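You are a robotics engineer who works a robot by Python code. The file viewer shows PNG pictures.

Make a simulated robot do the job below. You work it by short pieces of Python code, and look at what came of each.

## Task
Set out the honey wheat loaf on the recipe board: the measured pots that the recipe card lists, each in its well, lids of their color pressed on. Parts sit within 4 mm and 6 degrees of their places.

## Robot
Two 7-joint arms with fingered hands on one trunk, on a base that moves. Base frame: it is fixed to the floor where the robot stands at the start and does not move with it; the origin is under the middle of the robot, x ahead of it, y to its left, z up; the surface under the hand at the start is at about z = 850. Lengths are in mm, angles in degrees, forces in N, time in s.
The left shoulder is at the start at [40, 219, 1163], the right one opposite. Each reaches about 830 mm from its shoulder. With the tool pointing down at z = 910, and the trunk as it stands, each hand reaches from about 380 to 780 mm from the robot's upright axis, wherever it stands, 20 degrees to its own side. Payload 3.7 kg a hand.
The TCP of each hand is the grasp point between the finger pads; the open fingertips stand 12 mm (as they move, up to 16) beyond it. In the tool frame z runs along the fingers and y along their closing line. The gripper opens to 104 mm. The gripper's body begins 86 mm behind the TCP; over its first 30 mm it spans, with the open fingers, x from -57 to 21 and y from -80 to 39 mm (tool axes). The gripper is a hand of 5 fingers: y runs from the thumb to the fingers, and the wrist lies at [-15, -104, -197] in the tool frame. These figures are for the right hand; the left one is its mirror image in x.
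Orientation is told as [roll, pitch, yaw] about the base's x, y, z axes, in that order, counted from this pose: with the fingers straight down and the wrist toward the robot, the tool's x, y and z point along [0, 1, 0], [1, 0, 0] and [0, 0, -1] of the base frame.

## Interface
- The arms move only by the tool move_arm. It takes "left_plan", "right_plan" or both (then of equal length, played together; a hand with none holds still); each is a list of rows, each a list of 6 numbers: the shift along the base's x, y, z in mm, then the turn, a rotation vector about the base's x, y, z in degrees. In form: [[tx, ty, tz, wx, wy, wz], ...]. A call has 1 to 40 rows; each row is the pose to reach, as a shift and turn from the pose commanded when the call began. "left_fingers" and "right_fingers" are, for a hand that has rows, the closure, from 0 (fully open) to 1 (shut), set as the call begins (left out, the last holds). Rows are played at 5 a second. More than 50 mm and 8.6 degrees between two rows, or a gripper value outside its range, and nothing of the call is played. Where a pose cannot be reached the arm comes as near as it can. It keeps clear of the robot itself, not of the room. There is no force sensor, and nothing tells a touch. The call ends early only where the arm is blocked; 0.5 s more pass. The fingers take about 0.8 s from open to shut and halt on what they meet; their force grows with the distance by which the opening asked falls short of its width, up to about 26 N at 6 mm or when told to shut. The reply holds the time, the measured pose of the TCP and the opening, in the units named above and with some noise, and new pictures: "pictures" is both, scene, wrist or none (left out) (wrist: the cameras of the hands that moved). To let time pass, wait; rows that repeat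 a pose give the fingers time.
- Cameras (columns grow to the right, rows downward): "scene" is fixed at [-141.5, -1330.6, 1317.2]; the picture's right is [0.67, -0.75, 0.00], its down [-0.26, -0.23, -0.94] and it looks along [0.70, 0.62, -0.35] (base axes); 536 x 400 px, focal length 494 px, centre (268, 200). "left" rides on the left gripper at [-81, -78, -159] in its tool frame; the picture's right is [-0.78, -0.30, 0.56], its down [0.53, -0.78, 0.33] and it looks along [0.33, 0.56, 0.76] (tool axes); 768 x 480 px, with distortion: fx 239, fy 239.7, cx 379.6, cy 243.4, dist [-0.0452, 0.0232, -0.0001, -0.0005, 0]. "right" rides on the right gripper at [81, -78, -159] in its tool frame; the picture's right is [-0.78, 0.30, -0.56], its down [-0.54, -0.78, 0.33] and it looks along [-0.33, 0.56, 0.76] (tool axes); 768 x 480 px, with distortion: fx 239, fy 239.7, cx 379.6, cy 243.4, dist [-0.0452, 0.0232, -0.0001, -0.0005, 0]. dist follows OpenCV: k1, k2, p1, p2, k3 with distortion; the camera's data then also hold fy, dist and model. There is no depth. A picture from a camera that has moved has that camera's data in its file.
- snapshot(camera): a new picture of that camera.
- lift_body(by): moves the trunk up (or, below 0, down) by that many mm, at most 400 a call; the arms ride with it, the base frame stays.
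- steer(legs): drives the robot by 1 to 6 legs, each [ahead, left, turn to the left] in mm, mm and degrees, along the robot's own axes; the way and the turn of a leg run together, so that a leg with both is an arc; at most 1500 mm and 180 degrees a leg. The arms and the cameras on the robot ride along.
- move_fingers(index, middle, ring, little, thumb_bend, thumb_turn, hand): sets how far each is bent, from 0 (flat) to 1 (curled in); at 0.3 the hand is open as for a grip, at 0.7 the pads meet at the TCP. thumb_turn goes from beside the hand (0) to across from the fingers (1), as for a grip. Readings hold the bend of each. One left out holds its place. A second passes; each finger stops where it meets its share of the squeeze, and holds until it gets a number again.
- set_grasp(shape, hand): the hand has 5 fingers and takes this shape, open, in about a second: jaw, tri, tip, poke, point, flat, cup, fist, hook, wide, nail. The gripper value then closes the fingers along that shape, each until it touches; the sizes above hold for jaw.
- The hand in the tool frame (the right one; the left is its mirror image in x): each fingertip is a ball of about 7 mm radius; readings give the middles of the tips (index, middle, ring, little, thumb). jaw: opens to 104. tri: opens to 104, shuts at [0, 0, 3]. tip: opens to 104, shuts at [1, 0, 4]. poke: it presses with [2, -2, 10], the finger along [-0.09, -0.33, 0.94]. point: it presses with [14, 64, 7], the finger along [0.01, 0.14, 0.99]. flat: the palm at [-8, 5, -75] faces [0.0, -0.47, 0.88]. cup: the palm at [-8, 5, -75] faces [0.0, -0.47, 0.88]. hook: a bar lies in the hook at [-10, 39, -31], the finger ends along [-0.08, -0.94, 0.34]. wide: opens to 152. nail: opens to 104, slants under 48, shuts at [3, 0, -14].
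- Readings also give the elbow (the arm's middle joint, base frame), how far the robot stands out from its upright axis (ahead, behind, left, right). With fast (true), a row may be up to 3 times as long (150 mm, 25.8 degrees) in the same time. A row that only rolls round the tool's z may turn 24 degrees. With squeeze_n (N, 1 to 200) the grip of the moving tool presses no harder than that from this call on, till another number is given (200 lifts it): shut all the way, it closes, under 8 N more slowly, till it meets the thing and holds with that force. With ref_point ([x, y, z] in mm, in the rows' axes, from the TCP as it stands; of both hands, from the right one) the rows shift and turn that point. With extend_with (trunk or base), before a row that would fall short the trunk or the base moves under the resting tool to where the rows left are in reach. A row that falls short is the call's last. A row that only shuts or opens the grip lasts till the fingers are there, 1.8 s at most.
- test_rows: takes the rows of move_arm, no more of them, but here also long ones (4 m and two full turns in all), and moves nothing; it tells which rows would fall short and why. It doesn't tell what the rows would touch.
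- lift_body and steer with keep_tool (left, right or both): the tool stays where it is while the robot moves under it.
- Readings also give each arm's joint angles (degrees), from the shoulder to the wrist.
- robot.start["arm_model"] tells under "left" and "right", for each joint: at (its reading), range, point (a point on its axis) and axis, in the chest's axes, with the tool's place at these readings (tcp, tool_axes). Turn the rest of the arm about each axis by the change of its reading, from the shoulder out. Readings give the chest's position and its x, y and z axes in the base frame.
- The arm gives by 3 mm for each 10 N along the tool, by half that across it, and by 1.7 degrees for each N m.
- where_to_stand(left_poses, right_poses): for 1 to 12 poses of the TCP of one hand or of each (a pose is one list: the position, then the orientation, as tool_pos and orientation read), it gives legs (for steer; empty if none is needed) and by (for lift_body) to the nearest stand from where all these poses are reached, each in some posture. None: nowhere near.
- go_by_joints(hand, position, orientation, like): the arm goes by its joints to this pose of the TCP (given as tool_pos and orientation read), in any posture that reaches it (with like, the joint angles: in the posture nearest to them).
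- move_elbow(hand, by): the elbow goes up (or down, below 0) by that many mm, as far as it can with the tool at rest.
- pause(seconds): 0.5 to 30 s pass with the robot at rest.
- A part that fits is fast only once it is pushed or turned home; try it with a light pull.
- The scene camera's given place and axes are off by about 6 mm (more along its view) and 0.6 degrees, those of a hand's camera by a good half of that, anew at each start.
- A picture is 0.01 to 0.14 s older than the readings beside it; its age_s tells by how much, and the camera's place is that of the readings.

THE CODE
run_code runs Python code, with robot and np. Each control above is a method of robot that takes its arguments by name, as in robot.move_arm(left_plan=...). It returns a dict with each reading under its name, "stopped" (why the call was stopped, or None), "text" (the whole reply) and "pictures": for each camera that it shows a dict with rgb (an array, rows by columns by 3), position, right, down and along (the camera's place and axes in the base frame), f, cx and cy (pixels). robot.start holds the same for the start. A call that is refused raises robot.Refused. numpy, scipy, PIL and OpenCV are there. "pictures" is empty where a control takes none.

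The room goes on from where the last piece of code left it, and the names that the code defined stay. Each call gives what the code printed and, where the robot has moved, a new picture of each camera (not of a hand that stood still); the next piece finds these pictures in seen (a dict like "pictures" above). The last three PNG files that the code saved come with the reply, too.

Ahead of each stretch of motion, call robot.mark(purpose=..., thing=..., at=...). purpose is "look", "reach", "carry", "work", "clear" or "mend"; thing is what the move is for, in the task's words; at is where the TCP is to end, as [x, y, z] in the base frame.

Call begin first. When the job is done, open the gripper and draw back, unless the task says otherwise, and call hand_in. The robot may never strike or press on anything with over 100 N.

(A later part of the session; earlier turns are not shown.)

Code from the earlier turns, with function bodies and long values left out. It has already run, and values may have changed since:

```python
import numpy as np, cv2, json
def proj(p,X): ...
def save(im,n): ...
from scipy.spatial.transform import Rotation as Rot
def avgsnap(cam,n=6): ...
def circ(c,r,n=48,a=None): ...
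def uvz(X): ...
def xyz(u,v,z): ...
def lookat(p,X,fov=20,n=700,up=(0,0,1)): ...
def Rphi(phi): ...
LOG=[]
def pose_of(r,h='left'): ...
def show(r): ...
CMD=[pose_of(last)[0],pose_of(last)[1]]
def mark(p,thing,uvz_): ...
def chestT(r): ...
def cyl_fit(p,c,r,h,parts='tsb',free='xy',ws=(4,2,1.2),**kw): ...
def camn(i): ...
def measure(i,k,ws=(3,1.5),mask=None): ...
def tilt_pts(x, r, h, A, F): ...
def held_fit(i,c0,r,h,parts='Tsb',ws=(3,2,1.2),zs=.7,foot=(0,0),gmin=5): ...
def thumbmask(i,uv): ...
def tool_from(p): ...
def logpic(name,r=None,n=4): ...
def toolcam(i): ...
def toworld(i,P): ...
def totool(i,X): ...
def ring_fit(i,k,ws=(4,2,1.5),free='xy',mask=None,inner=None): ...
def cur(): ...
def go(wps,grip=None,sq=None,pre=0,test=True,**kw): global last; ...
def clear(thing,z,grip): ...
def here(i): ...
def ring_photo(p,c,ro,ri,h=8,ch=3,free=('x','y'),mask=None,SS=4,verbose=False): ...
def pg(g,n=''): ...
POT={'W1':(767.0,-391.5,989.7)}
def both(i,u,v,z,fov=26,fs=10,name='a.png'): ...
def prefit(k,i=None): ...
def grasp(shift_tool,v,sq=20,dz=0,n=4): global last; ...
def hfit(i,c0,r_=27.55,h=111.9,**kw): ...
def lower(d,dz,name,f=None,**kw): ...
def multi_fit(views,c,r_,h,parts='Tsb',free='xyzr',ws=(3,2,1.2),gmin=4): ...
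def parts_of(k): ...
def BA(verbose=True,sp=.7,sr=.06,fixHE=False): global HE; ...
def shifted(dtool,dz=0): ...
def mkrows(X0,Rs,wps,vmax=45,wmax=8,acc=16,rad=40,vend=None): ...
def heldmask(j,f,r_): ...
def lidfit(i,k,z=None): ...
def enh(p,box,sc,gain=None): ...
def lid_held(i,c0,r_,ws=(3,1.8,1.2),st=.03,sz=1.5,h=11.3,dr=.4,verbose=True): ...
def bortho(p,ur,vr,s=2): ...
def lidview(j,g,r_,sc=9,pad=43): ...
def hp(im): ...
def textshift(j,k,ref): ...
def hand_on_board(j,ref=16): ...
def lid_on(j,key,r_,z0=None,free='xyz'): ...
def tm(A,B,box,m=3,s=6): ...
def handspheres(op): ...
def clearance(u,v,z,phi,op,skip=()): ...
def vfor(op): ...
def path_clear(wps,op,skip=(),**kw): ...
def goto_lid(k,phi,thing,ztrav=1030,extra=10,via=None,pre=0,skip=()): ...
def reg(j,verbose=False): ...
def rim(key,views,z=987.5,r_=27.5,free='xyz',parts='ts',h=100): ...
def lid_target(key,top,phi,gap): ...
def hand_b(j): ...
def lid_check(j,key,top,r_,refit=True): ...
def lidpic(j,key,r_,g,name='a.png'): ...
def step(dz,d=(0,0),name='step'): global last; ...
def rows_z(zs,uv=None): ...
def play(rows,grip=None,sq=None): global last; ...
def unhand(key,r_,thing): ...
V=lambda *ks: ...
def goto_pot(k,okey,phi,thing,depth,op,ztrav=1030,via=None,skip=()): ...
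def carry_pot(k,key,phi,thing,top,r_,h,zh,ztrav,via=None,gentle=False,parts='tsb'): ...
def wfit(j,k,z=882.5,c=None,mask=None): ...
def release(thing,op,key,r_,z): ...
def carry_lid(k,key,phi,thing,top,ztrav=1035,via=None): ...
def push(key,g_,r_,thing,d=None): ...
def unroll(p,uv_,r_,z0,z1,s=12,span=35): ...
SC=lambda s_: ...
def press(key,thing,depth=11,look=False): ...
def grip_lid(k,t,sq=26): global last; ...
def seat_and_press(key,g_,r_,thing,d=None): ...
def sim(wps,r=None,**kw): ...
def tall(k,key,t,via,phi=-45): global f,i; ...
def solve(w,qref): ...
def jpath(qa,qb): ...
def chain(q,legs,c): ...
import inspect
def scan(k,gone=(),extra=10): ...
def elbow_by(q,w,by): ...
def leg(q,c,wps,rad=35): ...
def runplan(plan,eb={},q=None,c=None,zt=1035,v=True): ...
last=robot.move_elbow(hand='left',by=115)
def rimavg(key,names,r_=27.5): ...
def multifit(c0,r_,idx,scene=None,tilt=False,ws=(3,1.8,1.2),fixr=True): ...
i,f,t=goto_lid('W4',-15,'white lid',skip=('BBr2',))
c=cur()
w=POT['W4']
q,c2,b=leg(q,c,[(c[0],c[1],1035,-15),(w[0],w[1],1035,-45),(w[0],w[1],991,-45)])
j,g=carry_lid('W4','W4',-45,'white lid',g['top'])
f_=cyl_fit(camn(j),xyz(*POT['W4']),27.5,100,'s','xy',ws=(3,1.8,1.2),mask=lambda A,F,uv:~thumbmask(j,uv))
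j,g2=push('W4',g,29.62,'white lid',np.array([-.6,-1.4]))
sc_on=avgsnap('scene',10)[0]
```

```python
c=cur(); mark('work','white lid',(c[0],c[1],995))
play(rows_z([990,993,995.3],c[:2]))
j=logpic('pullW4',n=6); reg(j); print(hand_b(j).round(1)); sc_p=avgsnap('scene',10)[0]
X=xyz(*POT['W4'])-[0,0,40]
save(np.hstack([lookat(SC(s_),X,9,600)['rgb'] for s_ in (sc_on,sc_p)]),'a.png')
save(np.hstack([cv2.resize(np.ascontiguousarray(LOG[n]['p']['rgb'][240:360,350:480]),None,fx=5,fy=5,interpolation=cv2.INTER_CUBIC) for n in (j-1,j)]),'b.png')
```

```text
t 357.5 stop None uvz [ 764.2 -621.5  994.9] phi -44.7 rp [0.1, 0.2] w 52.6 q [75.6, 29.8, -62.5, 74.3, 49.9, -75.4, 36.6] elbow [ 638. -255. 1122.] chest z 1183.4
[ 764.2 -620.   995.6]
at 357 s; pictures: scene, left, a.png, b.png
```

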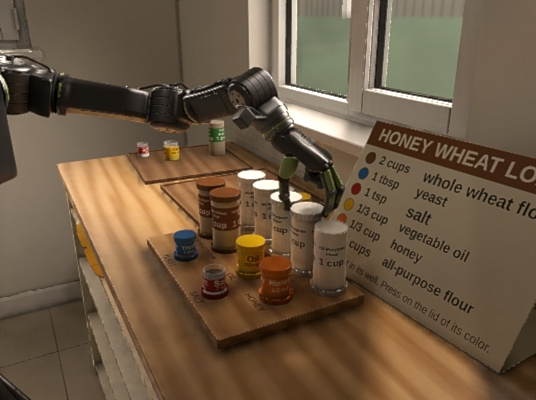

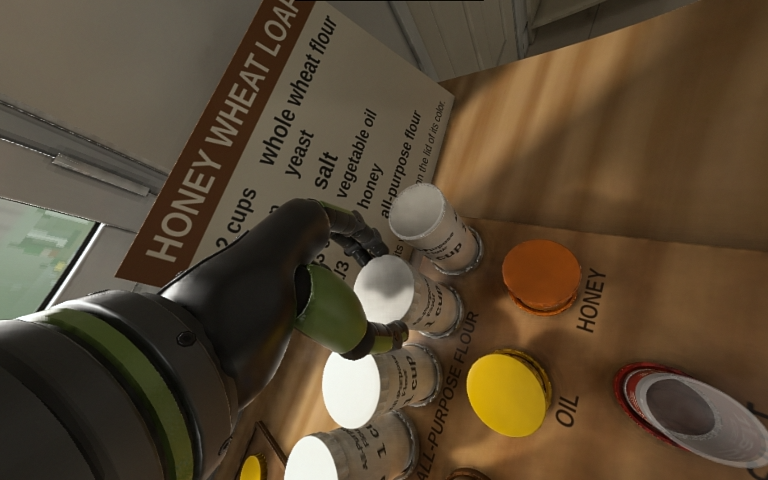

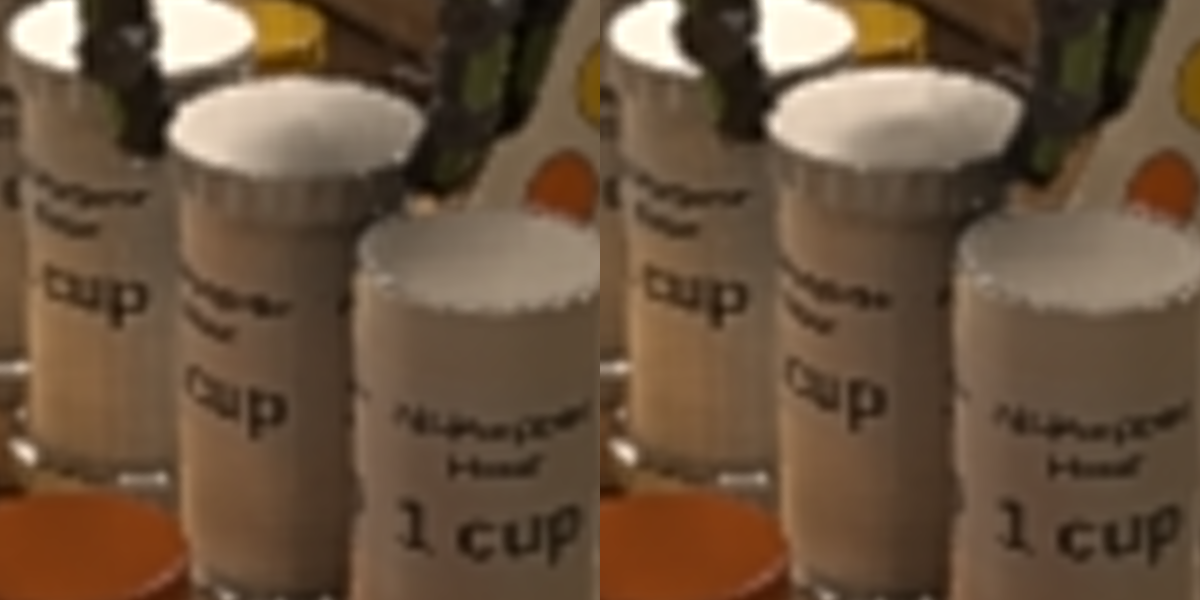

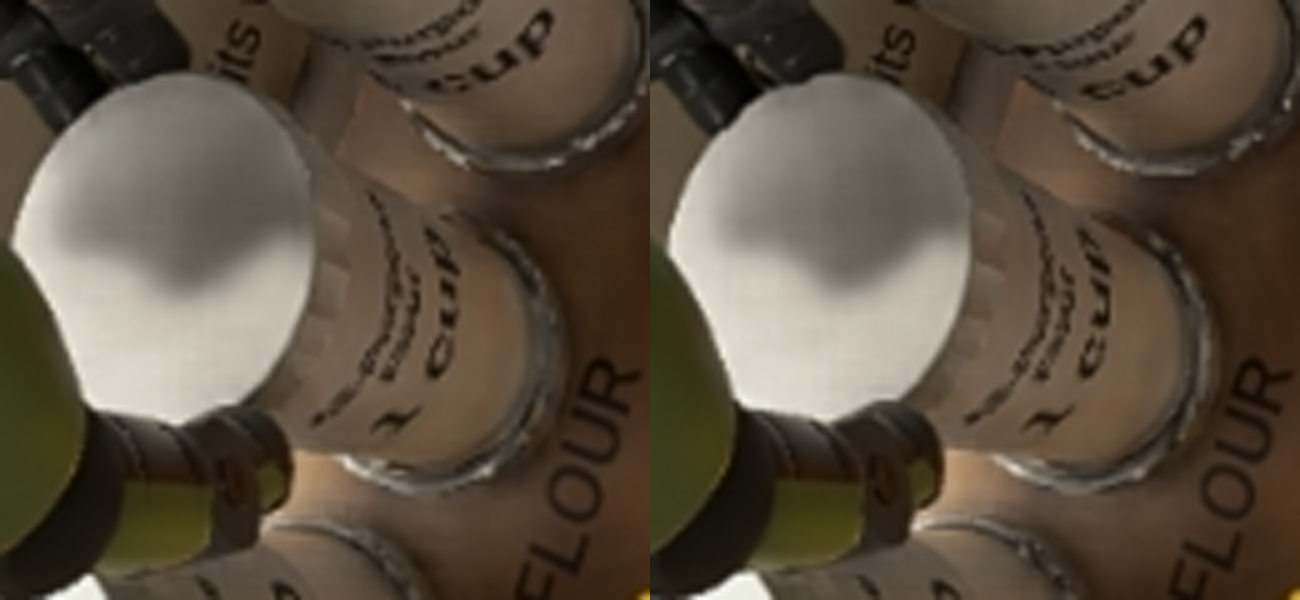

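```python
c=cur(); mark('work','white lid',(c[0],c[1],990))
play(rows_z([993,991,989.3],c[:2]))
POT['W4']=(766.0,-617.7,987)
j,f,on=unhand('W4',29.62,'white lid'); assert 1.5<on[2]-987<6.5
press('W4','white lid'); s_=avgsnap('scene',6)[0]; save(lookat(SC(s_),xyz(*POT['W4'])-[0,0,15],7,600)['rgb'],'b.png')
scan('R1'); scan('W5'); scan('W5',('R1',)); scan('R2'); scan('R1',('W5',))
cp,cR=chestT(last)
runplan([('R1',-70,'salt'),('W5',-22,'W5')]); runplan([('W5',30,'W5'),('R1',-50,'salt')])
```

```text
t 358.4 stop None uvz [ 765.5 -620.9  991.5] phi -44.8 rp [0.2, -0.1] w 53.0 q [75.1, 29.8, -62.6, 74.2, 49.6, -74.9, 36.6] elbow [ 639. -258. 1123.] chest z 1183.8
t 360.8 stop None uvz [ 766.6 -618.1 1006.9] phi -44.8 rp [0.2, 0.0] w 68.7 q [76.4, 30.0, -61.8, 74.1, 50.5, -76.3, 35.7] elbow [ 638. -257. 1127.] chest z 1183.7
W4 lid top free fit [ 765.9 -617.5  990.6] on pot axis [ 766.  -617.5  990.4] n 90 90 shift [-0.  0.]
t 363.5 stop None uvz [ 766.6 -617.2 1003.2] phi -44.8 rp [-0.2, -0.8] w 8.5 q [75.6, 30.2, -61.6, 74.2, 50.0, -75.1, 35.8] elbow [ 639. -254. 1124.] chest z 1183.6
pressed at [ 766.7 -616.6 1003.2] tips [-9.2, 11.1, 4.1] [0.2, -11.5, 2.9] force ~ 41 N; touch - rim 5.5
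t 364.7 stop None uvz [ 766.4 -617.7 1015.1] phi -44.9 rp [0.1, 0.0] w 9.2 q [78.8, 30.3, -63.3, 74.0, 52.4, -76.9, 35.9] elbow [ 644. -255. 1134.] chest z 1178.8
R1 [(-80, 18, 'LW5'), (-70, 12, 'LW5'), (-60, 6, 'LW5'), (-50, 1, 'LW5'), (-40, -3, 'LW5'), (-30, -5, 'LW5'), (-20, -5, 'LW5'), (-10, -3, 'LW5'), (0, -5, 'LW5'), (10, -5, 'LW5'), (20, -2, 'LW5'), (30, 1, 'LW5'), (40, 6, 'LW5'), (50, 12, 'LW5'), (60, 18, 'LW5')]
W5 [(-80, -6, 'LY2'), (-70, -7, 'LY2'), (-60, -7, 'LY2'), (-50, -3, 'LY2'), (-40, 3, 'LY2'), (-30, -1, 'LR1'), (-20, -6, 'LR1'), (-10, -7, 'LR1'), (0, -5, 'LR1'), (10, -1, 'LR1'), (20, 6, 'LR1'), (30, 11, 'rim'), (40, 7, 'LR2'), (50, 3, 'LR2'), (60, 2, 'LR2')]
W5 [(-80, -6, 'LY2'), (-70, -7, 'LY2'), (-60, -7, 'LY2'), (-50, -3, 'LY2'), (-40, 3, 'LY2'), (-30, 9, 'LY2'), (-20, 10, 'rim'), (-10, 9, 'rim'), (0, 10, 'rim'), (10, 9, 'rim'), (20, 10, 'rim'), (30, 11, 'rim'), (40, 7, 'LR2'), (50, 3, 'LR2'), (60, 2, 'LR2')]
R2 [(-80, 4, 'LW5'), (-70, 8, 'rim'), (-60, 3, 'rim'), (-50, 0, 'rim'), (-40, -1, 'rim'), (-30, -2, 'rim'), (-20, -2, 'rim'), (-10, -2, 'rim'), (0, -2, 'rim'), (10, -2, 'rim'), (20, -2, 'rim'), (30, -2, 'rim'), (40, -1, 'rim'), (50, 0, 'rim'), (60, 0, 'LW5')]
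R1 [(-80, 42, 'LG'), (-70, 36, 'LG'), (-60, 30, 'LG'), (-50, 24, 'LG'), (-40, 19, 'LG'), (-30, 14, 'LG'), (-20, 10, 'LG'), (-10, 7, 'LG'), (0, 6, 'LG'), (10, 7, 'LG'), (20, 10, 'LG'), (30, 14, 'LG'), (40, 19, 'LG'), (50, 24, 'LG'), (60, 30, 'LG')]
R1 -70 salt lid [ 45.  78. -54.  62. 118. -55. -58.] 1128 dq 11 | pot [ 66.  31. -70. 105.  43. -77.  51.] 1068 j1min 46 dq 10 err 0.0
W5 -22 W5 lid [ 51.  73. -58.  66.  73. -44.  16.] 1119 dq 8 | pot [ 80.  15. -64.  52.  49. -70.  32.] 1135 j1min 52 dq 8 err 0.0
W5 30 W5 lid [ 58.  64. -62.  67.  41. -75.  80.] 1104 dq 5 | pot [ 80.  15. -65.  52.  49. -70.  32.] 1136 j1min 60 dq 8 err 0.0
R1 -50 salt lid [ 45.  84. -60.  75. 106. -39. -27.] 1149 dq 10 | pot [ 64.  31. -69. 105.  42. -78.  50.] 1063 j1min 46 dq 8 err 0.0
at 365 s; pictures: scene, left, b.png
```

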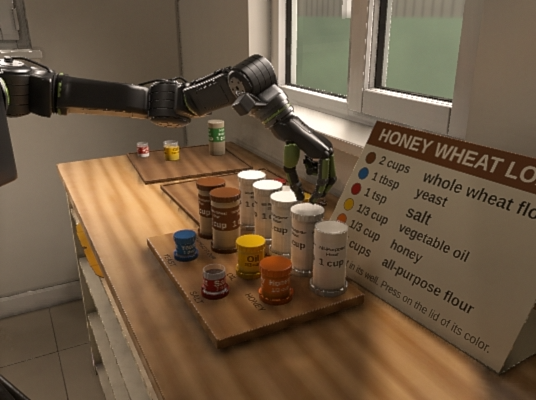

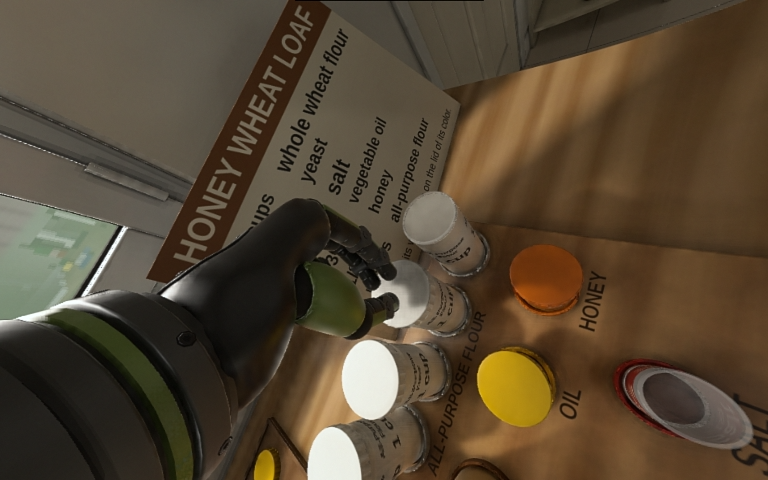

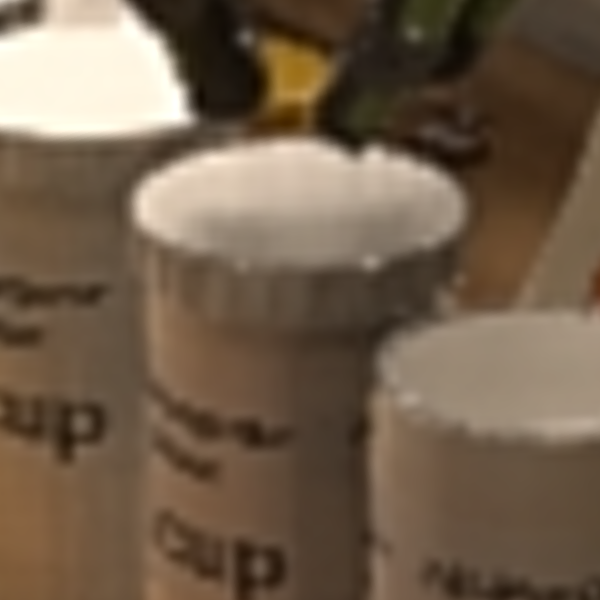

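```python
POT['W5']=rimavg('W5',('relW5','hovLW4','onW4','pullW4','unW4','pressW4','hovLW3','unW3'))
i,f,t=goto_lid('R1',-70,'red lid',skip=('BW4',))
save(lookat(camn(i),f['c'],36,700)['rgb'],'a.png')
```

```text
relW5 [ 765.6 -692.   987. ] 26 30
  hovLW3 [ 765.2 -692.5  987. ] 31 41
  unW3 [ 765.4 -692.5  987. ] 34 44
  hovLW4 [ 765.8 -692.3  987. ] 41 46
  onW4 [ 764.9 -692.3  987. ] 31 37
  pullW4 [ 765.8 -692.5  987. ] 34 47
  unW4 [ 765.6 -692.   987. ] 34 46
  pressW4 [ 766. -692.  987.] 35 46
W5 [ 765.6 -692.3] was [ 765.2 -692.3  987. ]
rows 15 q [ 45.  78. -54.  62. 118. -55. -58.] j2max 81.0 j4 62.0 88.0 j6 -78.0 -55.0 err 0.0 elbow zmin 1128.0 forearm clear 117
path clearance (12, 'LW5') [887.0, -197.0, 871.0, -70.0]
t 369.1 stop None uvz [ 887.5 -197.   871.2] phi -69.9 rp [0.0, 0.0] w 51.8 q [41.8, 77.0, -49.5, 61.6, 116.1, -55.8, -58.3] elbow [ 595.    6. 1125.] chest z 1181.1
lidR1 (array([ 887.7, -196.6,  870.3]), 'r', np.float64(21.01), 'h', 0, 'n', 41, 47, 'e', np.float64(0.28))
in tool [-0.5  0.5  0.7] [ 888.  -196.   871.   -69.9]
[[-9.6, 32.9, 4.6], [8.8, 33.0, 4.6], [25.5, -6.5, -54.7], [37.0, -8.4, -61.8], [-0.4, -35.1, 3.3]]
at 369 s; pictures: scene, left, a.png
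```

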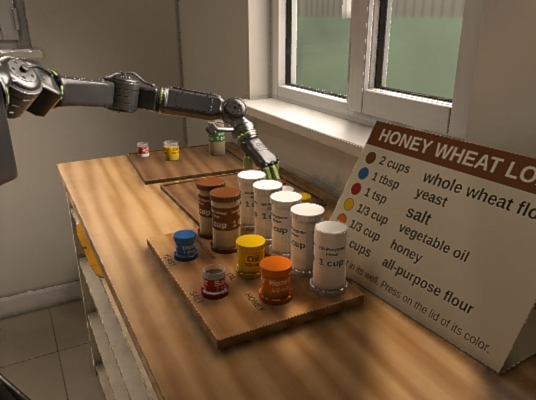

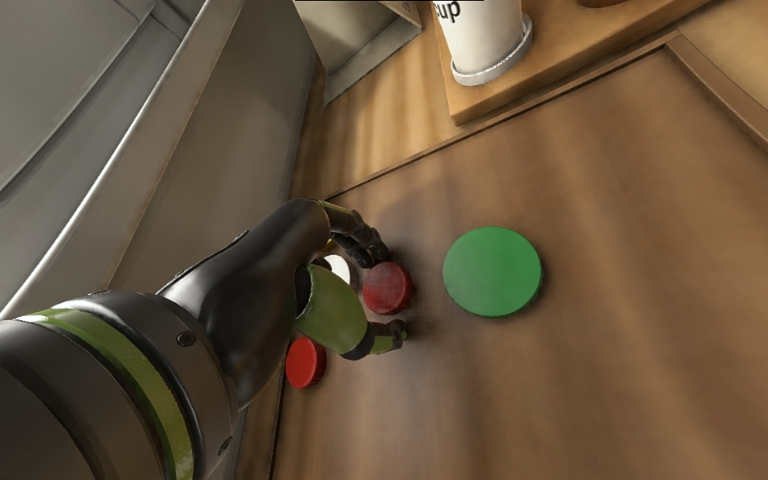

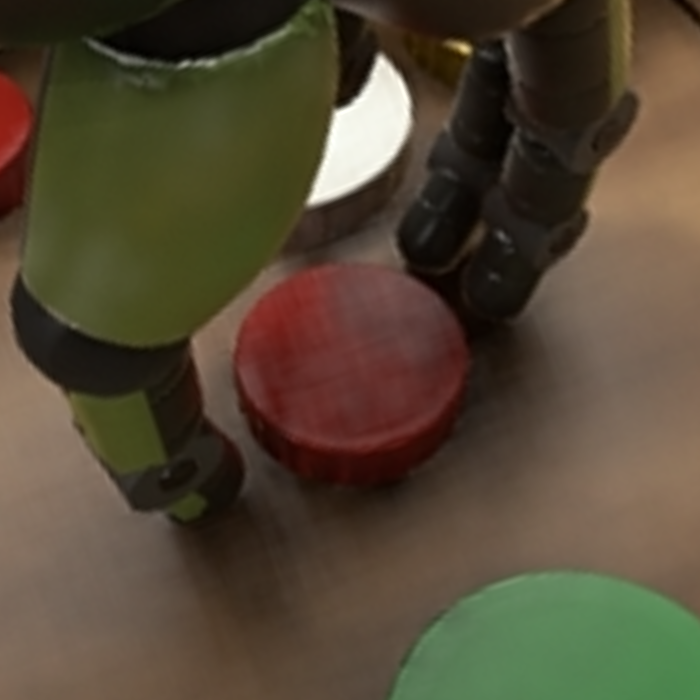

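```python
p_=rimavg('salt',('relsalt','hovLBr2','onBr2','unBr2','pressBr2'),19)
ig,g=grip_lid('R1',t)
j,g=carry_lid('R1','salt',-60,'red lid',g['top'])
f_=cyl_fit(camn(j),xyz(*POT['salt']),19,32,'s','xy',ws=(3,1.8,1.2),mask=lambda A,F,uv:~thumbmask(j,uv)); print('side',uvz(f_['c']).round(1),f_['n'],f_['N'])
```

```text
relsalt [ 585.8 -614.6  917. ] 34 38
  hovLBr2 [ 585.3 -615.2  917. ] 45 47
  onBr2 [ 585.2 -615.3  917. ] 45 47
  unBr2 [ 585.1 -615.2  917. ] 46 47
  pressBr2 [ 585.2 -615.3  917. ] 45 47
salt [ 585.2 -615.2] was [ 585.5 -614.7  917. ]
t 370.4 stop None uvz [ 886.8 -197.2  872. ] phi -69.9 rp [0.0, 0.0] w 34.8 q [41.7, 77.0, -49.5, 62.0, 116.1, -55.6, -58.1] elbow [ 595.    6. 1125.] chest z 1181.1
tips [[-9.1, 25.2, 3.5], [9.1, 24.3, 2.6], [24.8, -6.3, -58.9], [36.1, -8.6, -66.3], [0.1, -25.4, 2.9]]
lid in tool [1.  0.9 0.6] tilt [0.3 0.2] n 77 81 top [ 889.1 -197.9  870.3] mouth [ 889.1 -197.9  859. ] hand [ 887.8 -197.4  870.9  -70. ]
rows 19 q [ 65.  30. -68. 104.  43. -80.  50.] j2max 82.0 j4 63.0 112.0 j6 -88.0 -57.0 err 0.0 elbow zmin 1069.0 forearm clear 63
path clearance (31, 'LW5') [886.0, -198.0, 907.0, -70.0]
t 375.8 stop None uvz [ 585.  -614.4  935.4] phi -60.2 rp [-0.2, -0.1] w 35.2 q [64.9, 31.3, -67.9, 105.5, 43.1, -78.7, 49.9] elbow [ 628. -241. 1073.] chest z 1182.3
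lid in tool [ 0.3 -0.   0.7] tilt [2.4 0.1] n 76 83 top [ 585.3 -613.4  935. ] mouth [ 585.7 -613.2  923.7] hand [ 583.6 -612.7  935.   -60.2]
registered True hand [ 585.1 -613.5  935.6] cmd [ 584.2 -614.4  935.1] lid-pot [-0.2  1.3 18. ]
[[-9.1, 25.2, 3.5], [8.5, 25.9, 4.9], [24.3, -4.2, -65.3], [36.8, -5.0, -70.5], [-1.0, -26.7, 2.8]]
Traceback (most recent call last):
  File "code131", line 4, in <module>
    f_=cyl_fit(camn(j),xyz(*POT['salt']),19,32,'s','xy',ws=(3,1.8,1.2),mask=lambda A,F,uv:~thumbmask(j,uv)); print('side',uvz(f_['c']).round(1),f_['n'],f_['N'])
                                                                                                                              ~~^^^^^
TypeError: 'NoneType' object is not subscriptable
at 376 s; pictures: scene, left, b.png, a.png
```

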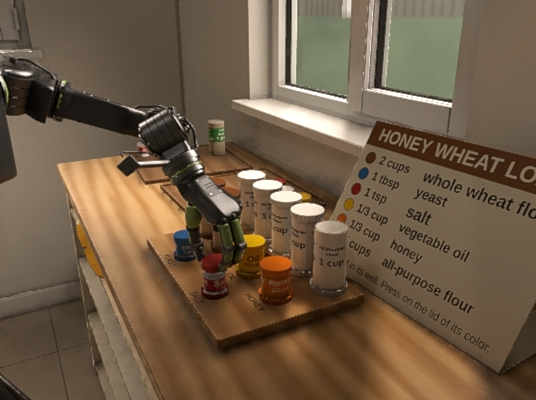

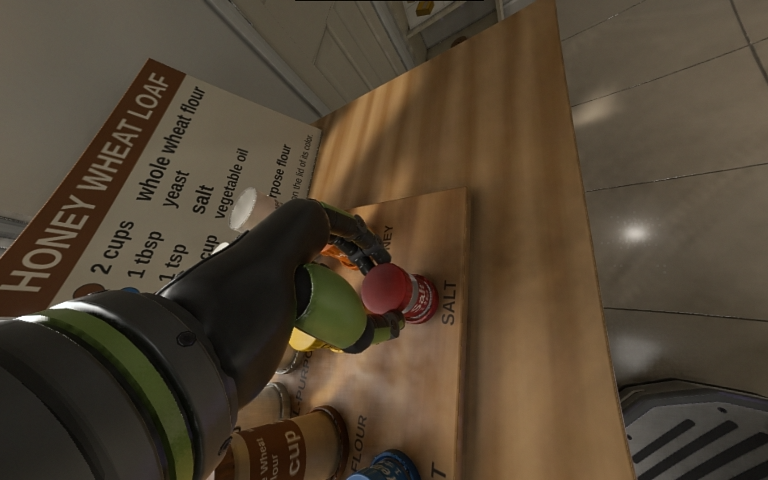

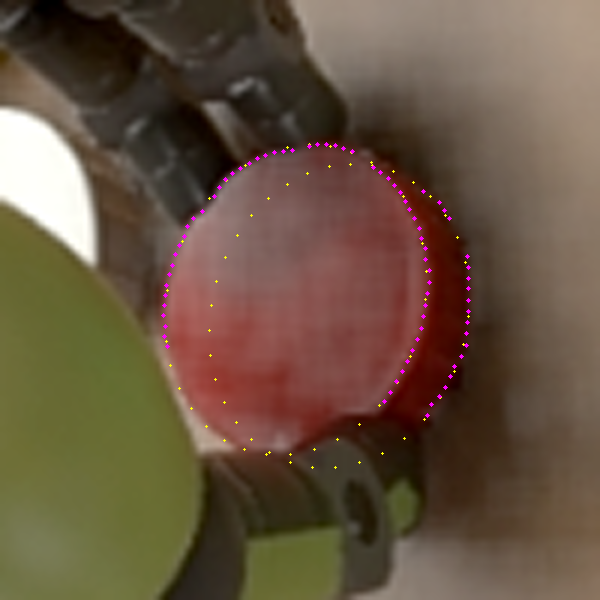

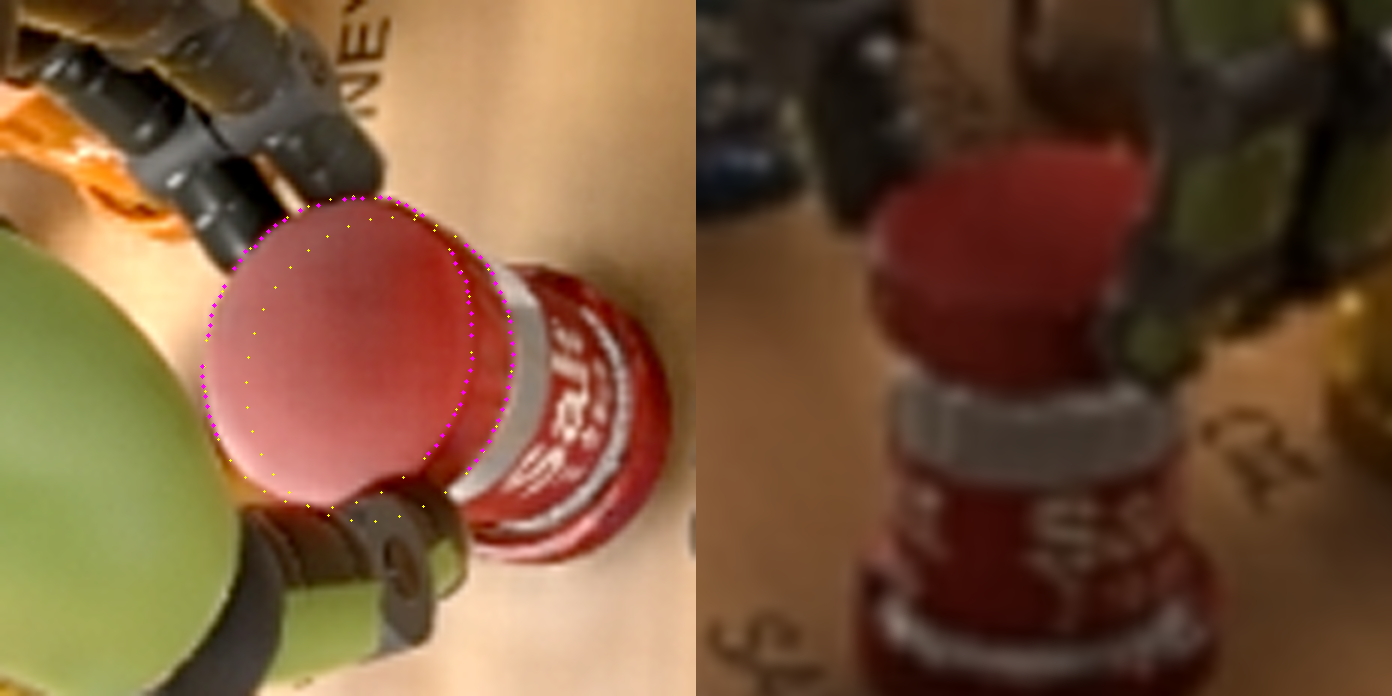

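```python
for st in (.03,.1,.3):
    gg=lid_held(j,[.5,.3,.7],21.01,st=st,sz=1.5)
sc=avgsnap('scene',12)[0]
b=lookat(SC(sc),xyz(585.3,-614,930),5,800); im=np.clip((b['rgb']/255.)**.6*300,0,255).astype(np.uint8)
def drawlid(b,im,g_,r_,jj):
    x=g_['x']; n=np.array([x[3],x[4],1.]); n/=np.linalg.norm(n); e1=np.cross([0,1,0],n); e1/=np.linalg.norm(e1); e2=np.cross(n,e1); A=np.linspace(0,2*np.pi,50)
    for dp,col in ((0,(0,255,255)),(11.3,(255,255,0))):
        P=x[:3]+r_*(np.outer(np.cos(A),e1)+np.outer(np.sin(A),e2))+dp*n
        for q_ in proj(b,np.array([toworld(jj,p) for p in P])): cv2.circle(im,(int(q_[0]),int(q_[1])),1,col,-1)
im=np.ascontiguousarray(im); drawlid(b,im,gg,21.01,j)
save(np.hstack([cv2.resize(lidview(j,gg,21.01,8,50),(800,800)),im]),'a.png')
```

```text
lid in tool [0.3 0.  0.8] tilt [2.4 0.3] n 76 83 top [ 585.4 -613.4  934.9] mouth [ 585.8 -613.3  923.6] hand [ 583.6 -612.7  935.   -60.2]
lid in tool [0.3 0.1 0.8] tilt [2.6 0.2] n 77 84 top [ 585.4 -613.5  934.8] mouth [ 585.9 -613.3  923.5] hand [ 583.6 -612.7  935.   -60.2]
lid in tool [0.3 0.1 0.8] tilt [2.6 0.2] n 77 84 top [ 585.4 -613.5  934.8] mouth [ 585.9 -613.3  923.5] hand [ 583.6 -612.7  935.   -60.2]
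at 376 s; pictures: a.png
```

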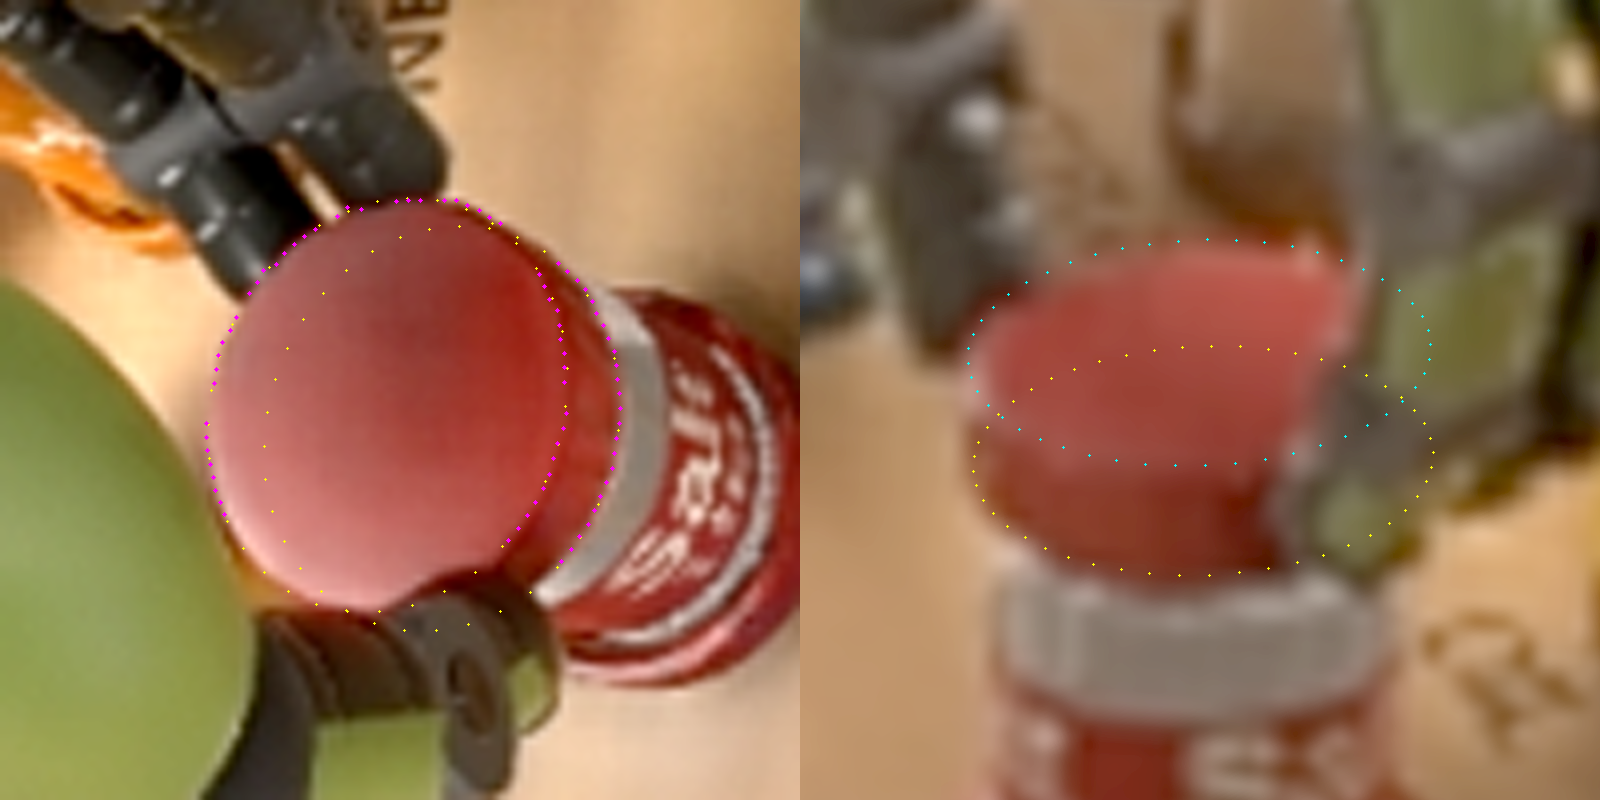

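```python
nw=CMD[1]@np.r_[gg['x'][3:],1]; nw/=np.linalg.norm(nw); rv=np.degrees(np.cross(nw,[0,0,-1]))*.9; print(rv.round(2))
w=np.array(POT['salt']); c=cur(); mark('work','red lid',(w[0],w[1],w[2]+4))
dz=gg['tw'][2]-(w[2]+4); d=np.array([0,-1.5]); zs=c[2]-np.array([.5,1.5,3.5,7,10.5,dz,dz+2.5,dz+4.5])
X0=CMD[0].copy(); R0=CMD[1].copy()
rows=[[float(a) for a in np.r_[xyz(c[0]+d[0],c[1]+d[1],z)-X0,rv*(1 if n else .6)]] for n,z in enumerate(zs)]
last=robot.move_arm(left_plan=rows); show(last)
CMD[0]=xyz(c[0]+d[0],c[1]+d[1],zs[-1]); CMD[1]=Rot.from_rotvec(np.radians(rv)).as_matrix()@R0
j=logpic('onsalt',n=6); reg(j); g2=lid_held(j,gg['top'],21.01,st=.05,sz=.8); hb=hand_b(j)
print('give',round(hb[2]-uvz(CMD[0])[2],1),'lid-pot',(g2['tw']-w).round(1)); lidpic(j,'salt',21.01,g2)
```

```text
[-0.26  2.36  0.  ]
t 377.7 stop None uvz [ 584.7 -615.   920.7] phi -140.0 rp [-2.4, 0.1] w 35.4 q [63.9, 32.0, -68.6, 104.2, 43.7, -75.0, 50.2] elbow [ 625. -233. 1063.] chest z 1180.5
lid in tool [-0.9 -1.9 -3.6] tilt [ 0.3 -2.6] n 66 77 top [ 583.5 -614.2  924.3] mouth [ 582.9 -614.   913. ] hand [ 583.9 -615.5  920.3  -60.3]
give 3.9 lid-pot [-2.   0.5  7.3]
at 378 s; pictures: scene, left, a.png
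```

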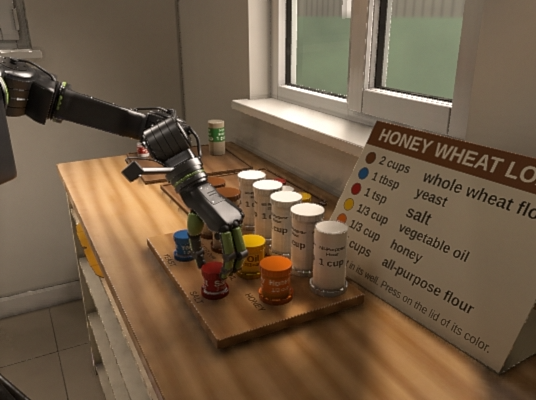

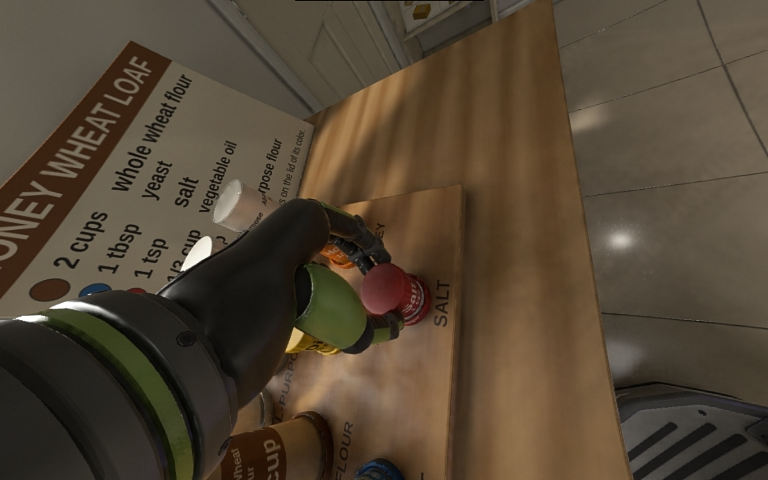

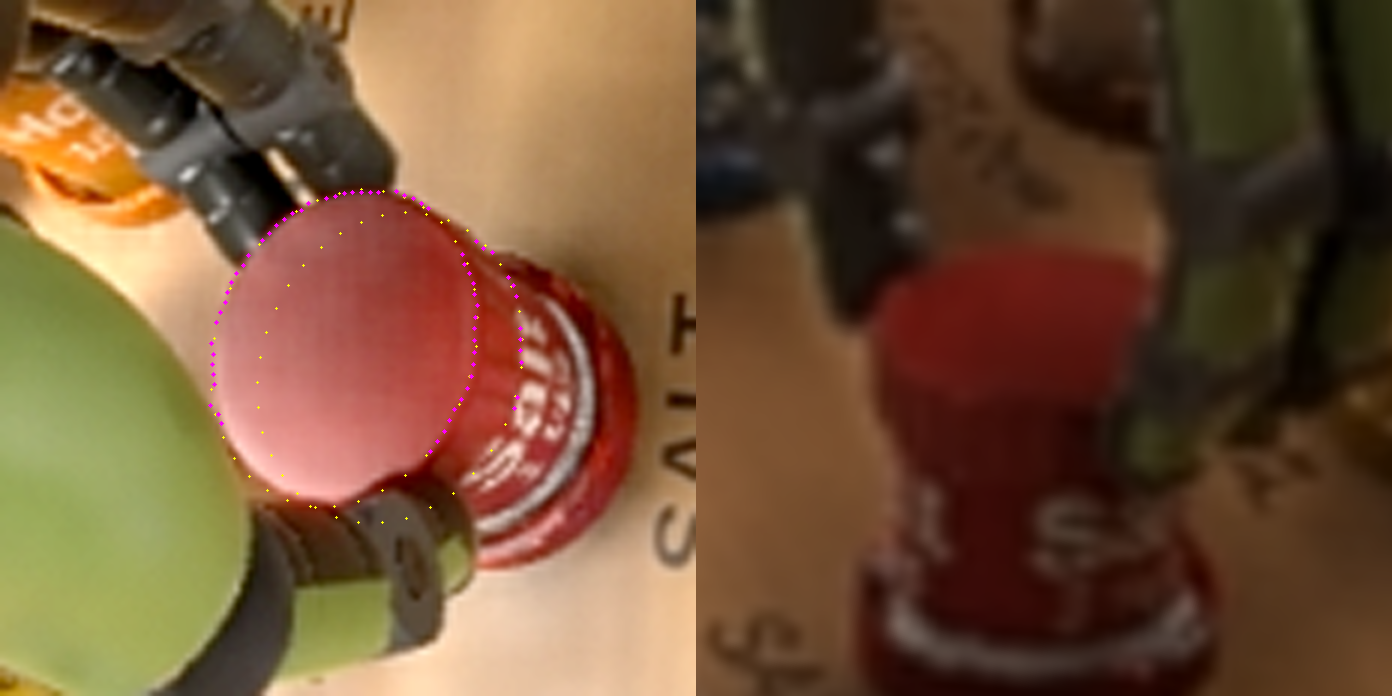

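```python
f,on=lid_on(j,'salt',21.01,4)
sc=avgsnap('scene',12)[0]
print(multifit((585.4,-615,921),21.01,[j],sc)); print(multifit((585.4,-615,921),21.01,[j],sc,tilt=True))
print('yeast',multifit((*POT['yeast'][:2],921),21.01,[nm_ for nm_,e in enumerate(LOG) if e['name'] in('hovLBr2','onBr2','unBr2','hovLW1')],sc))
b=lookat(SC(sc),xyz(585.3,-614,915),5,800); im=np.ascontiguousarray(np.clip((b['rgb']/255.)**.6*300,0,255).astype(np.uint8))
for q_ in proj(b,circ(xyz(585.4,-615,921),21,50)): cv2.circle(im,(int(q_[0]),int(q_[1])),1,(0,255,255),-1)
save(im,'a.png')
```

```text
salt lid top free fit [ 586.9 -615.6  919. ] on pot axis [ 585.4 -615.1  921.2] n 52 60 shift [-0.  0.]
(array([ 585.4, -615. ,  921. ]), np.float64(21.0), array([-0.,  0.]), np.int64(77), 108)
(array([ 585.4, -615.1,  921.1]), np.float64(21.0), array([-1.2,  0.6]), np.int64(85), 108)
yeast (array([ 587.3, -463.5,  921.4]), np.float64(21.0), array([-0., -0.]), np.int64(255), 309)
at 378 s; pictures: a.png
```

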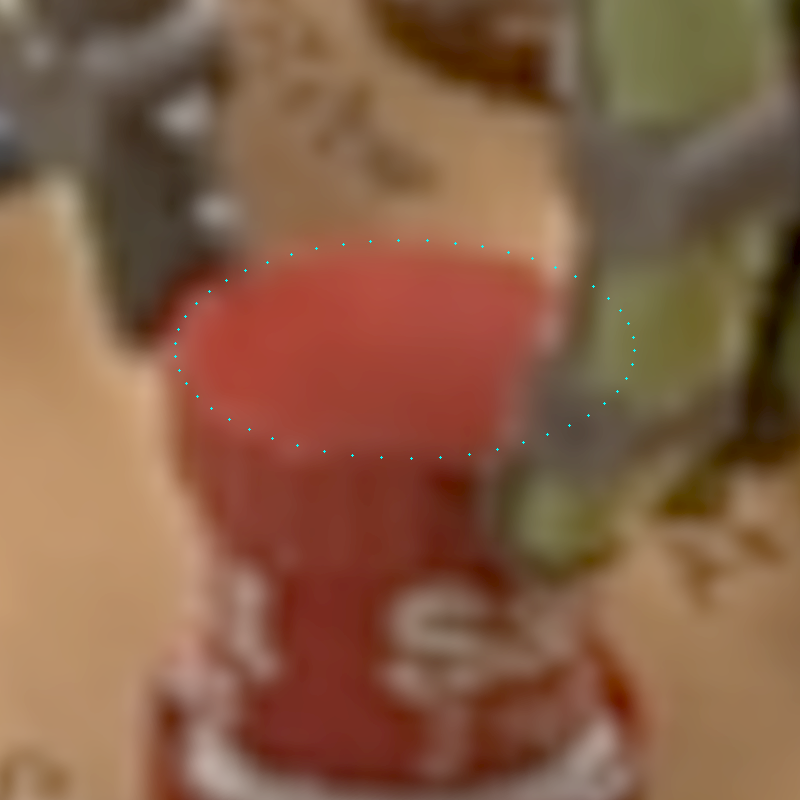

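```python
POT['salt']=(585.4,-615.0,917); w=POT['salt']; zt=921; mark('work','red lid',(w[0],w[1],zt+11))
CMD[1]=R0; c=cur(); z0=zt-.5
rows=rows_z([c[2]+(z0-c[2])*.6,z0])+rows_z([zt+6,zt+15.5],w[:2])
for n,k_ in ((2,.5),(3,1.)): rows[n][3:]=[float(a) for a in -rv*k_]
play(rows,grip=vfor(2*21.01+9),sq=200)
j=logpic('unsalt',n=6); reg(j); f,on=lid_on(j,'salt',21.01,4); assert 1.5<on[2]-917<6.5
press('salt','red lid'); s_=avgsnap('scene',6)[0]; save(lookat(SC(s_),xyz(*POT['salt'])-[0,0,15],7,600)['rgb'],'b.png')
cp,cR=chestT(last); runplan([('W5',-22,'W5',-48)]); scan('W5')
```

```text
t 378.9 stop None uvz [ 585.5 -613.9  936. ] phi -140.0 rp [-0.1, 0.2] w 50.7 q [66.1, 31.3, -68.5, 105.2, 44.2, -78.8, 50.0] elbow [ 628. -239. 1077.] chest z 1182.0
salt lid top free fit [ 587.4 -615.9  918.3] on pot axis [ 585.3 -615.3  921.6] n 83 86 shift [-0.  0.]
t 381.4 stop None uvz [ 586.  -615.4  932.9] phi -140.0 rp [-0.4, -0.2] w 10.3 q [65.3, 31.2, -68.5, 104.6, 43.3, -77.6, 49.8] elbow [ 629. -236. 1073.] chest z 1182.0
pressed at [ 586.  -614.7  932.1] tips [-8.1, 11.2, 3.3] [1.1, -11.9, 2.8] force ~ 38 N; touch - rim 5.2
t 382.6 stop None uvz [ 586.4 -614.1  946.1] phi -140.0 rp [-0.1, 0.2] w 6.1 q [66.8, 31.1, -67.6, 105.2, 45.0, -79.9, 49.6] elbow [ 631. -241. 1076.] chest z 1181.3
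W5 -22 W5 lid [  77.   52. -100.    9.  145.  -84. -108.] 1129 dq 120 | pot [  94.    5. -123.    6.  163.  -85.  -86.] 1191 j1min 81 dq 63 err 108.0
W5 [(-80, -1, 'sill'), (-70, 1, 'sill'), (-60, 4, 'sill'), (-50, 5, 'LR2'), (-40, 1, 'LR2'), (-30, -1, 'LY2'), (-20, -5, 'LY2'), (-10, -7, 'LY2'), (0, -6, 'LY2'), (10, -7, 'LY2'), (20, -7, 'LY2'), (30, -3, 'LY2'), (40, 3, 'LY2'), (50, 9, 'LY2'), (60, 10, 'rim')]
at 383 s; pictures: scene, left, b.png
```

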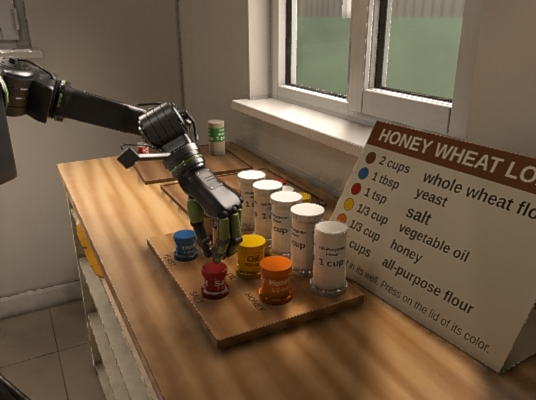

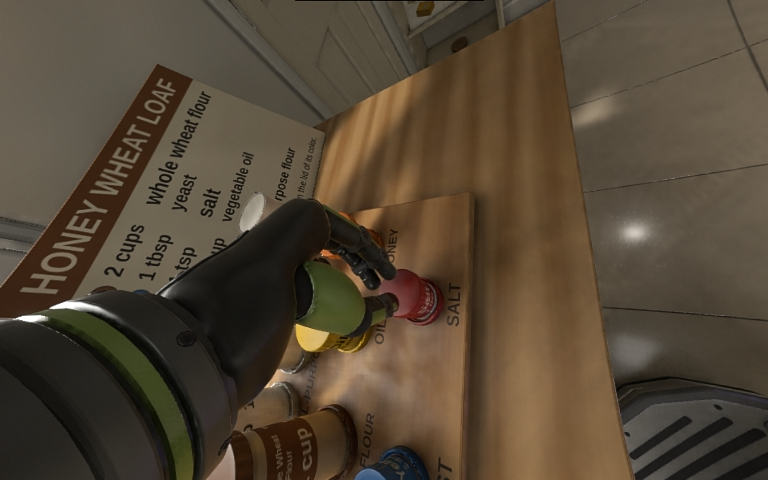

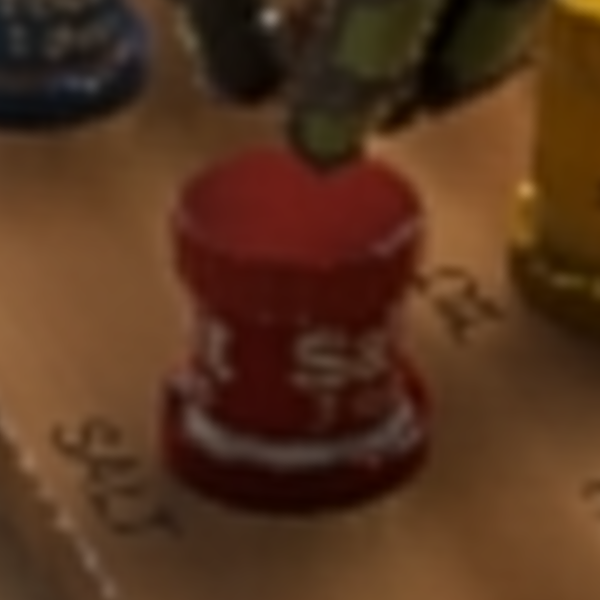

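```python
import types,dis
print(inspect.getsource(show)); 
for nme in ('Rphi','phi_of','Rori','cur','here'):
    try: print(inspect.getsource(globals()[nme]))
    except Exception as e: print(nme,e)
def gl(code):
    s={i.argval for i in dis.get_instructions(code) if i.opname=='LOAD_GLOBAL'}
    for c_ in code.co_consts:
        if isinstance(c_,types.CodeType): s|=gl(c_)
    return s
use={}
for k_,v_ in list(globals().items()):
    if isinstance(v_,types.FunctionType) and v_.__globals__ is globals():
        for n_ in gl(v_.__code__):
            if n_ in globals() and not callable(globals()[n_]) and not isinstance(globals()[n_],types.ModuleType): use.setdefault(n_,[]).append(k_)
for k_,v_ in use.items(): print(k_,v_[:8])
```

```text
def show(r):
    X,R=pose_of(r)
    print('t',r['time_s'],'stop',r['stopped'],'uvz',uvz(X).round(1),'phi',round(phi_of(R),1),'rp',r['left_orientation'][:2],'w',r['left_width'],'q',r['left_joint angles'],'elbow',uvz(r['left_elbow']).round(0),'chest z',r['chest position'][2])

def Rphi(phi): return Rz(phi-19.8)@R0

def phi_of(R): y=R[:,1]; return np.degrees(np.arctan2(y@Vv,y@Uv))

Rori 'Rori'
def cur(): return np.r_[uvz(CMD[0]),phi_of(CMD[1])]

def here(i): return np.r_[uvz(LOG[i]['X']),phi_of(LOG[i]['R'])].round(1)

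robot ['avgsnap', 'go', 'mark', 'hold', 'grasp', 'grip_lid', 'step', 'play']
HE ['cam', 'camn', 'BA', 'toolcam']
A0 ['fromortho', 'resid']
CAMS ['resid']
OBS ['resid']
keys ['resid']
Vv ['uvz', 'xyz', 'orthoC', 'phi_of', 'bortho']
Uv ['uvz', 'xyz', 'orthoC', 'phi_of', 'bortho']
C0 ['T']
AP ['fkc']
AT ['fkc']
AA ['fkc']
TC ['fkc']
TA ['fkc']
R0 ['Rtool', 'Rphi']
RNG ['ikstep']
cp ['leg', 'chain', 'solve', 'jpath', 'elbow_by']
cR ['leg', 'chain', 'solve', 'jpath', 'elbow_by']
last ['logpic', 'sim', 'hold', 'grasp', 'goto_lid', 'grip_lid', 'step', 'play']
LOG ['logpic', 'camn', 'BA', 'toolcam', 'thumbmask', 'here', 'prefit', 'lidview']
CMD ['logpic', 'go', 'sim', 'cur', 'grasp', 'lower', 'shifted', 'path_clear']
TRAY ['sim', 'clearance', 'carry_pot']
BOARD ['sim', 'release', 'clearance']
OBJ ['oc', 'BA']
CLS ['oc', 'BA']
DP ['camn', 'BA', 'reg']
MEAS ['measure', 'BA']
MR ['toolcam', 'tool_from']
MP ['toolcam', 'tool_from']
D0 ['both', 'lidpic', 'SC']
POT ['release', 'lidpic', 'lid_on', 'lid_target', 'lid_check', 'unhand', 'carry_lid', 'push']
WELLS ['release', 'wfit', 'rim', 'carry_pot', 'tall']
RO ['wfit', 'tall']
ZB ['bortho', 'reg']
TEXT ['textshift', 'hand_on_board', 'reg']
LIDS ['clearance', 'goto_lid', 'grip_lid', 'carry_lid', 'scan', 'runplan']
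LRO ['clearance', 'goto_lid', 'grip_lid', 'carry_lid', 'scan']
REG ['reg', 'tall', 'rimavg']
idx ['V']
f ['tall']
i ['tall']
at 383 s; pictures: none, as the robot has not moved
```

```python
R0=np.array([[0,1,0],[1,0,0],[0,0,-1.]]).T
CMD[1]=Rphi(-60.)
show(last); print(last['left_orientation'],cur(),np.round(Rphi(-60)-pose_of(last)[1],3))
cp,cR=chestT(last); runplan([('W5',-22,'W5',-48)]); scan('W5')
```

```text
t 382.6 stop None uvz [ 586.4 -614.1  946.1] phi -60.2 rp [-0.1, 0.2] w 6.1 q [66.8, 31.1, -67.6, 105.2, 45.0, -79.9, 49.6] elbow [ 631. -241. 1076.] chest z 1181.3
[-0.1, 0.2, -80.0] [ 585.4 -615.   946.   -60. ] [[-0.001  0.003  0.002]
 [ 0.003  0.001 -0.003]
 [ 0.002  0.003 -0.   ]]
W5 -22 W5 lid [ 49.  73. -56.  66.  72. -45.  16.] 1118 dq 8 | pot [ 80.  15. -63.  51.  50. -69.  27.] 1134 j1min 51 dq 8 err 0.0
W5 [(-80, -6, 'LY2'), (-70, -7, 'LY2'), (-60, -7, 'LY2'), (-50, -3, 'LY2'), (-40, 3, 'LY2'), (-30, 9, 'LY2'), (-20, 10, 'rim'), (-10, 9, 'rim'), (0, 10, 'rim'), (10, 9, 'rim'), (20, 10, 'rim'), (30, 11, 'rim'), (40, 7, 'LR2'), (50, 3, 'LR2'), (60, 2, 'LR2')]
at 383 s; pictures: none, as the robot has not moved
```

```python
i,f,t=goto_lid('W5',-20,'white lid',skip=('Bsalt',))
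save(lookat(camn(i),f['c'],36,700)['rgb'],'a.png')
```

```text
rows 19 q [ 50.  73. -56.  67.  70. -45.  20.] j2max 77.0 j4 67.0 111.0 j6 -88.0 -45.0 err 0.0 elbow zmin 1085.0 forearm clear 76
path clearance (10, 'rim') [953.0, -209.0, 871.0, -20.0]
t 387.9 stop None uvz [ 954.2 -211.4  870.9] phi -19.9 rp [-0.2, -0.1] w 68.0 q [47.4, 71.7, -53.4, 65.5, 69.6, -45.0, 18.5] elbow [ 608.  -16. 1120.] chest z 1186.5
lidW5 (array([ 952.7, -210.4,  870.2]), 'r', np.float64(29.62), 'h', 0, 'n', 38, 40, 'e', np.float64(0.22))
in tool [-0.8 -1.9  0.3] [ 954.8 -210.4  870.5  -20.1]
[[-9.5, 41.9, 3.8], [9.5, 42.2, 3.6], [25.0, -6.8, -54.7], [36.5, -7.3, -61.5], [-0.4, -44.0, 2.8]]
at 388 s; pictures: scene, left, a.png
```

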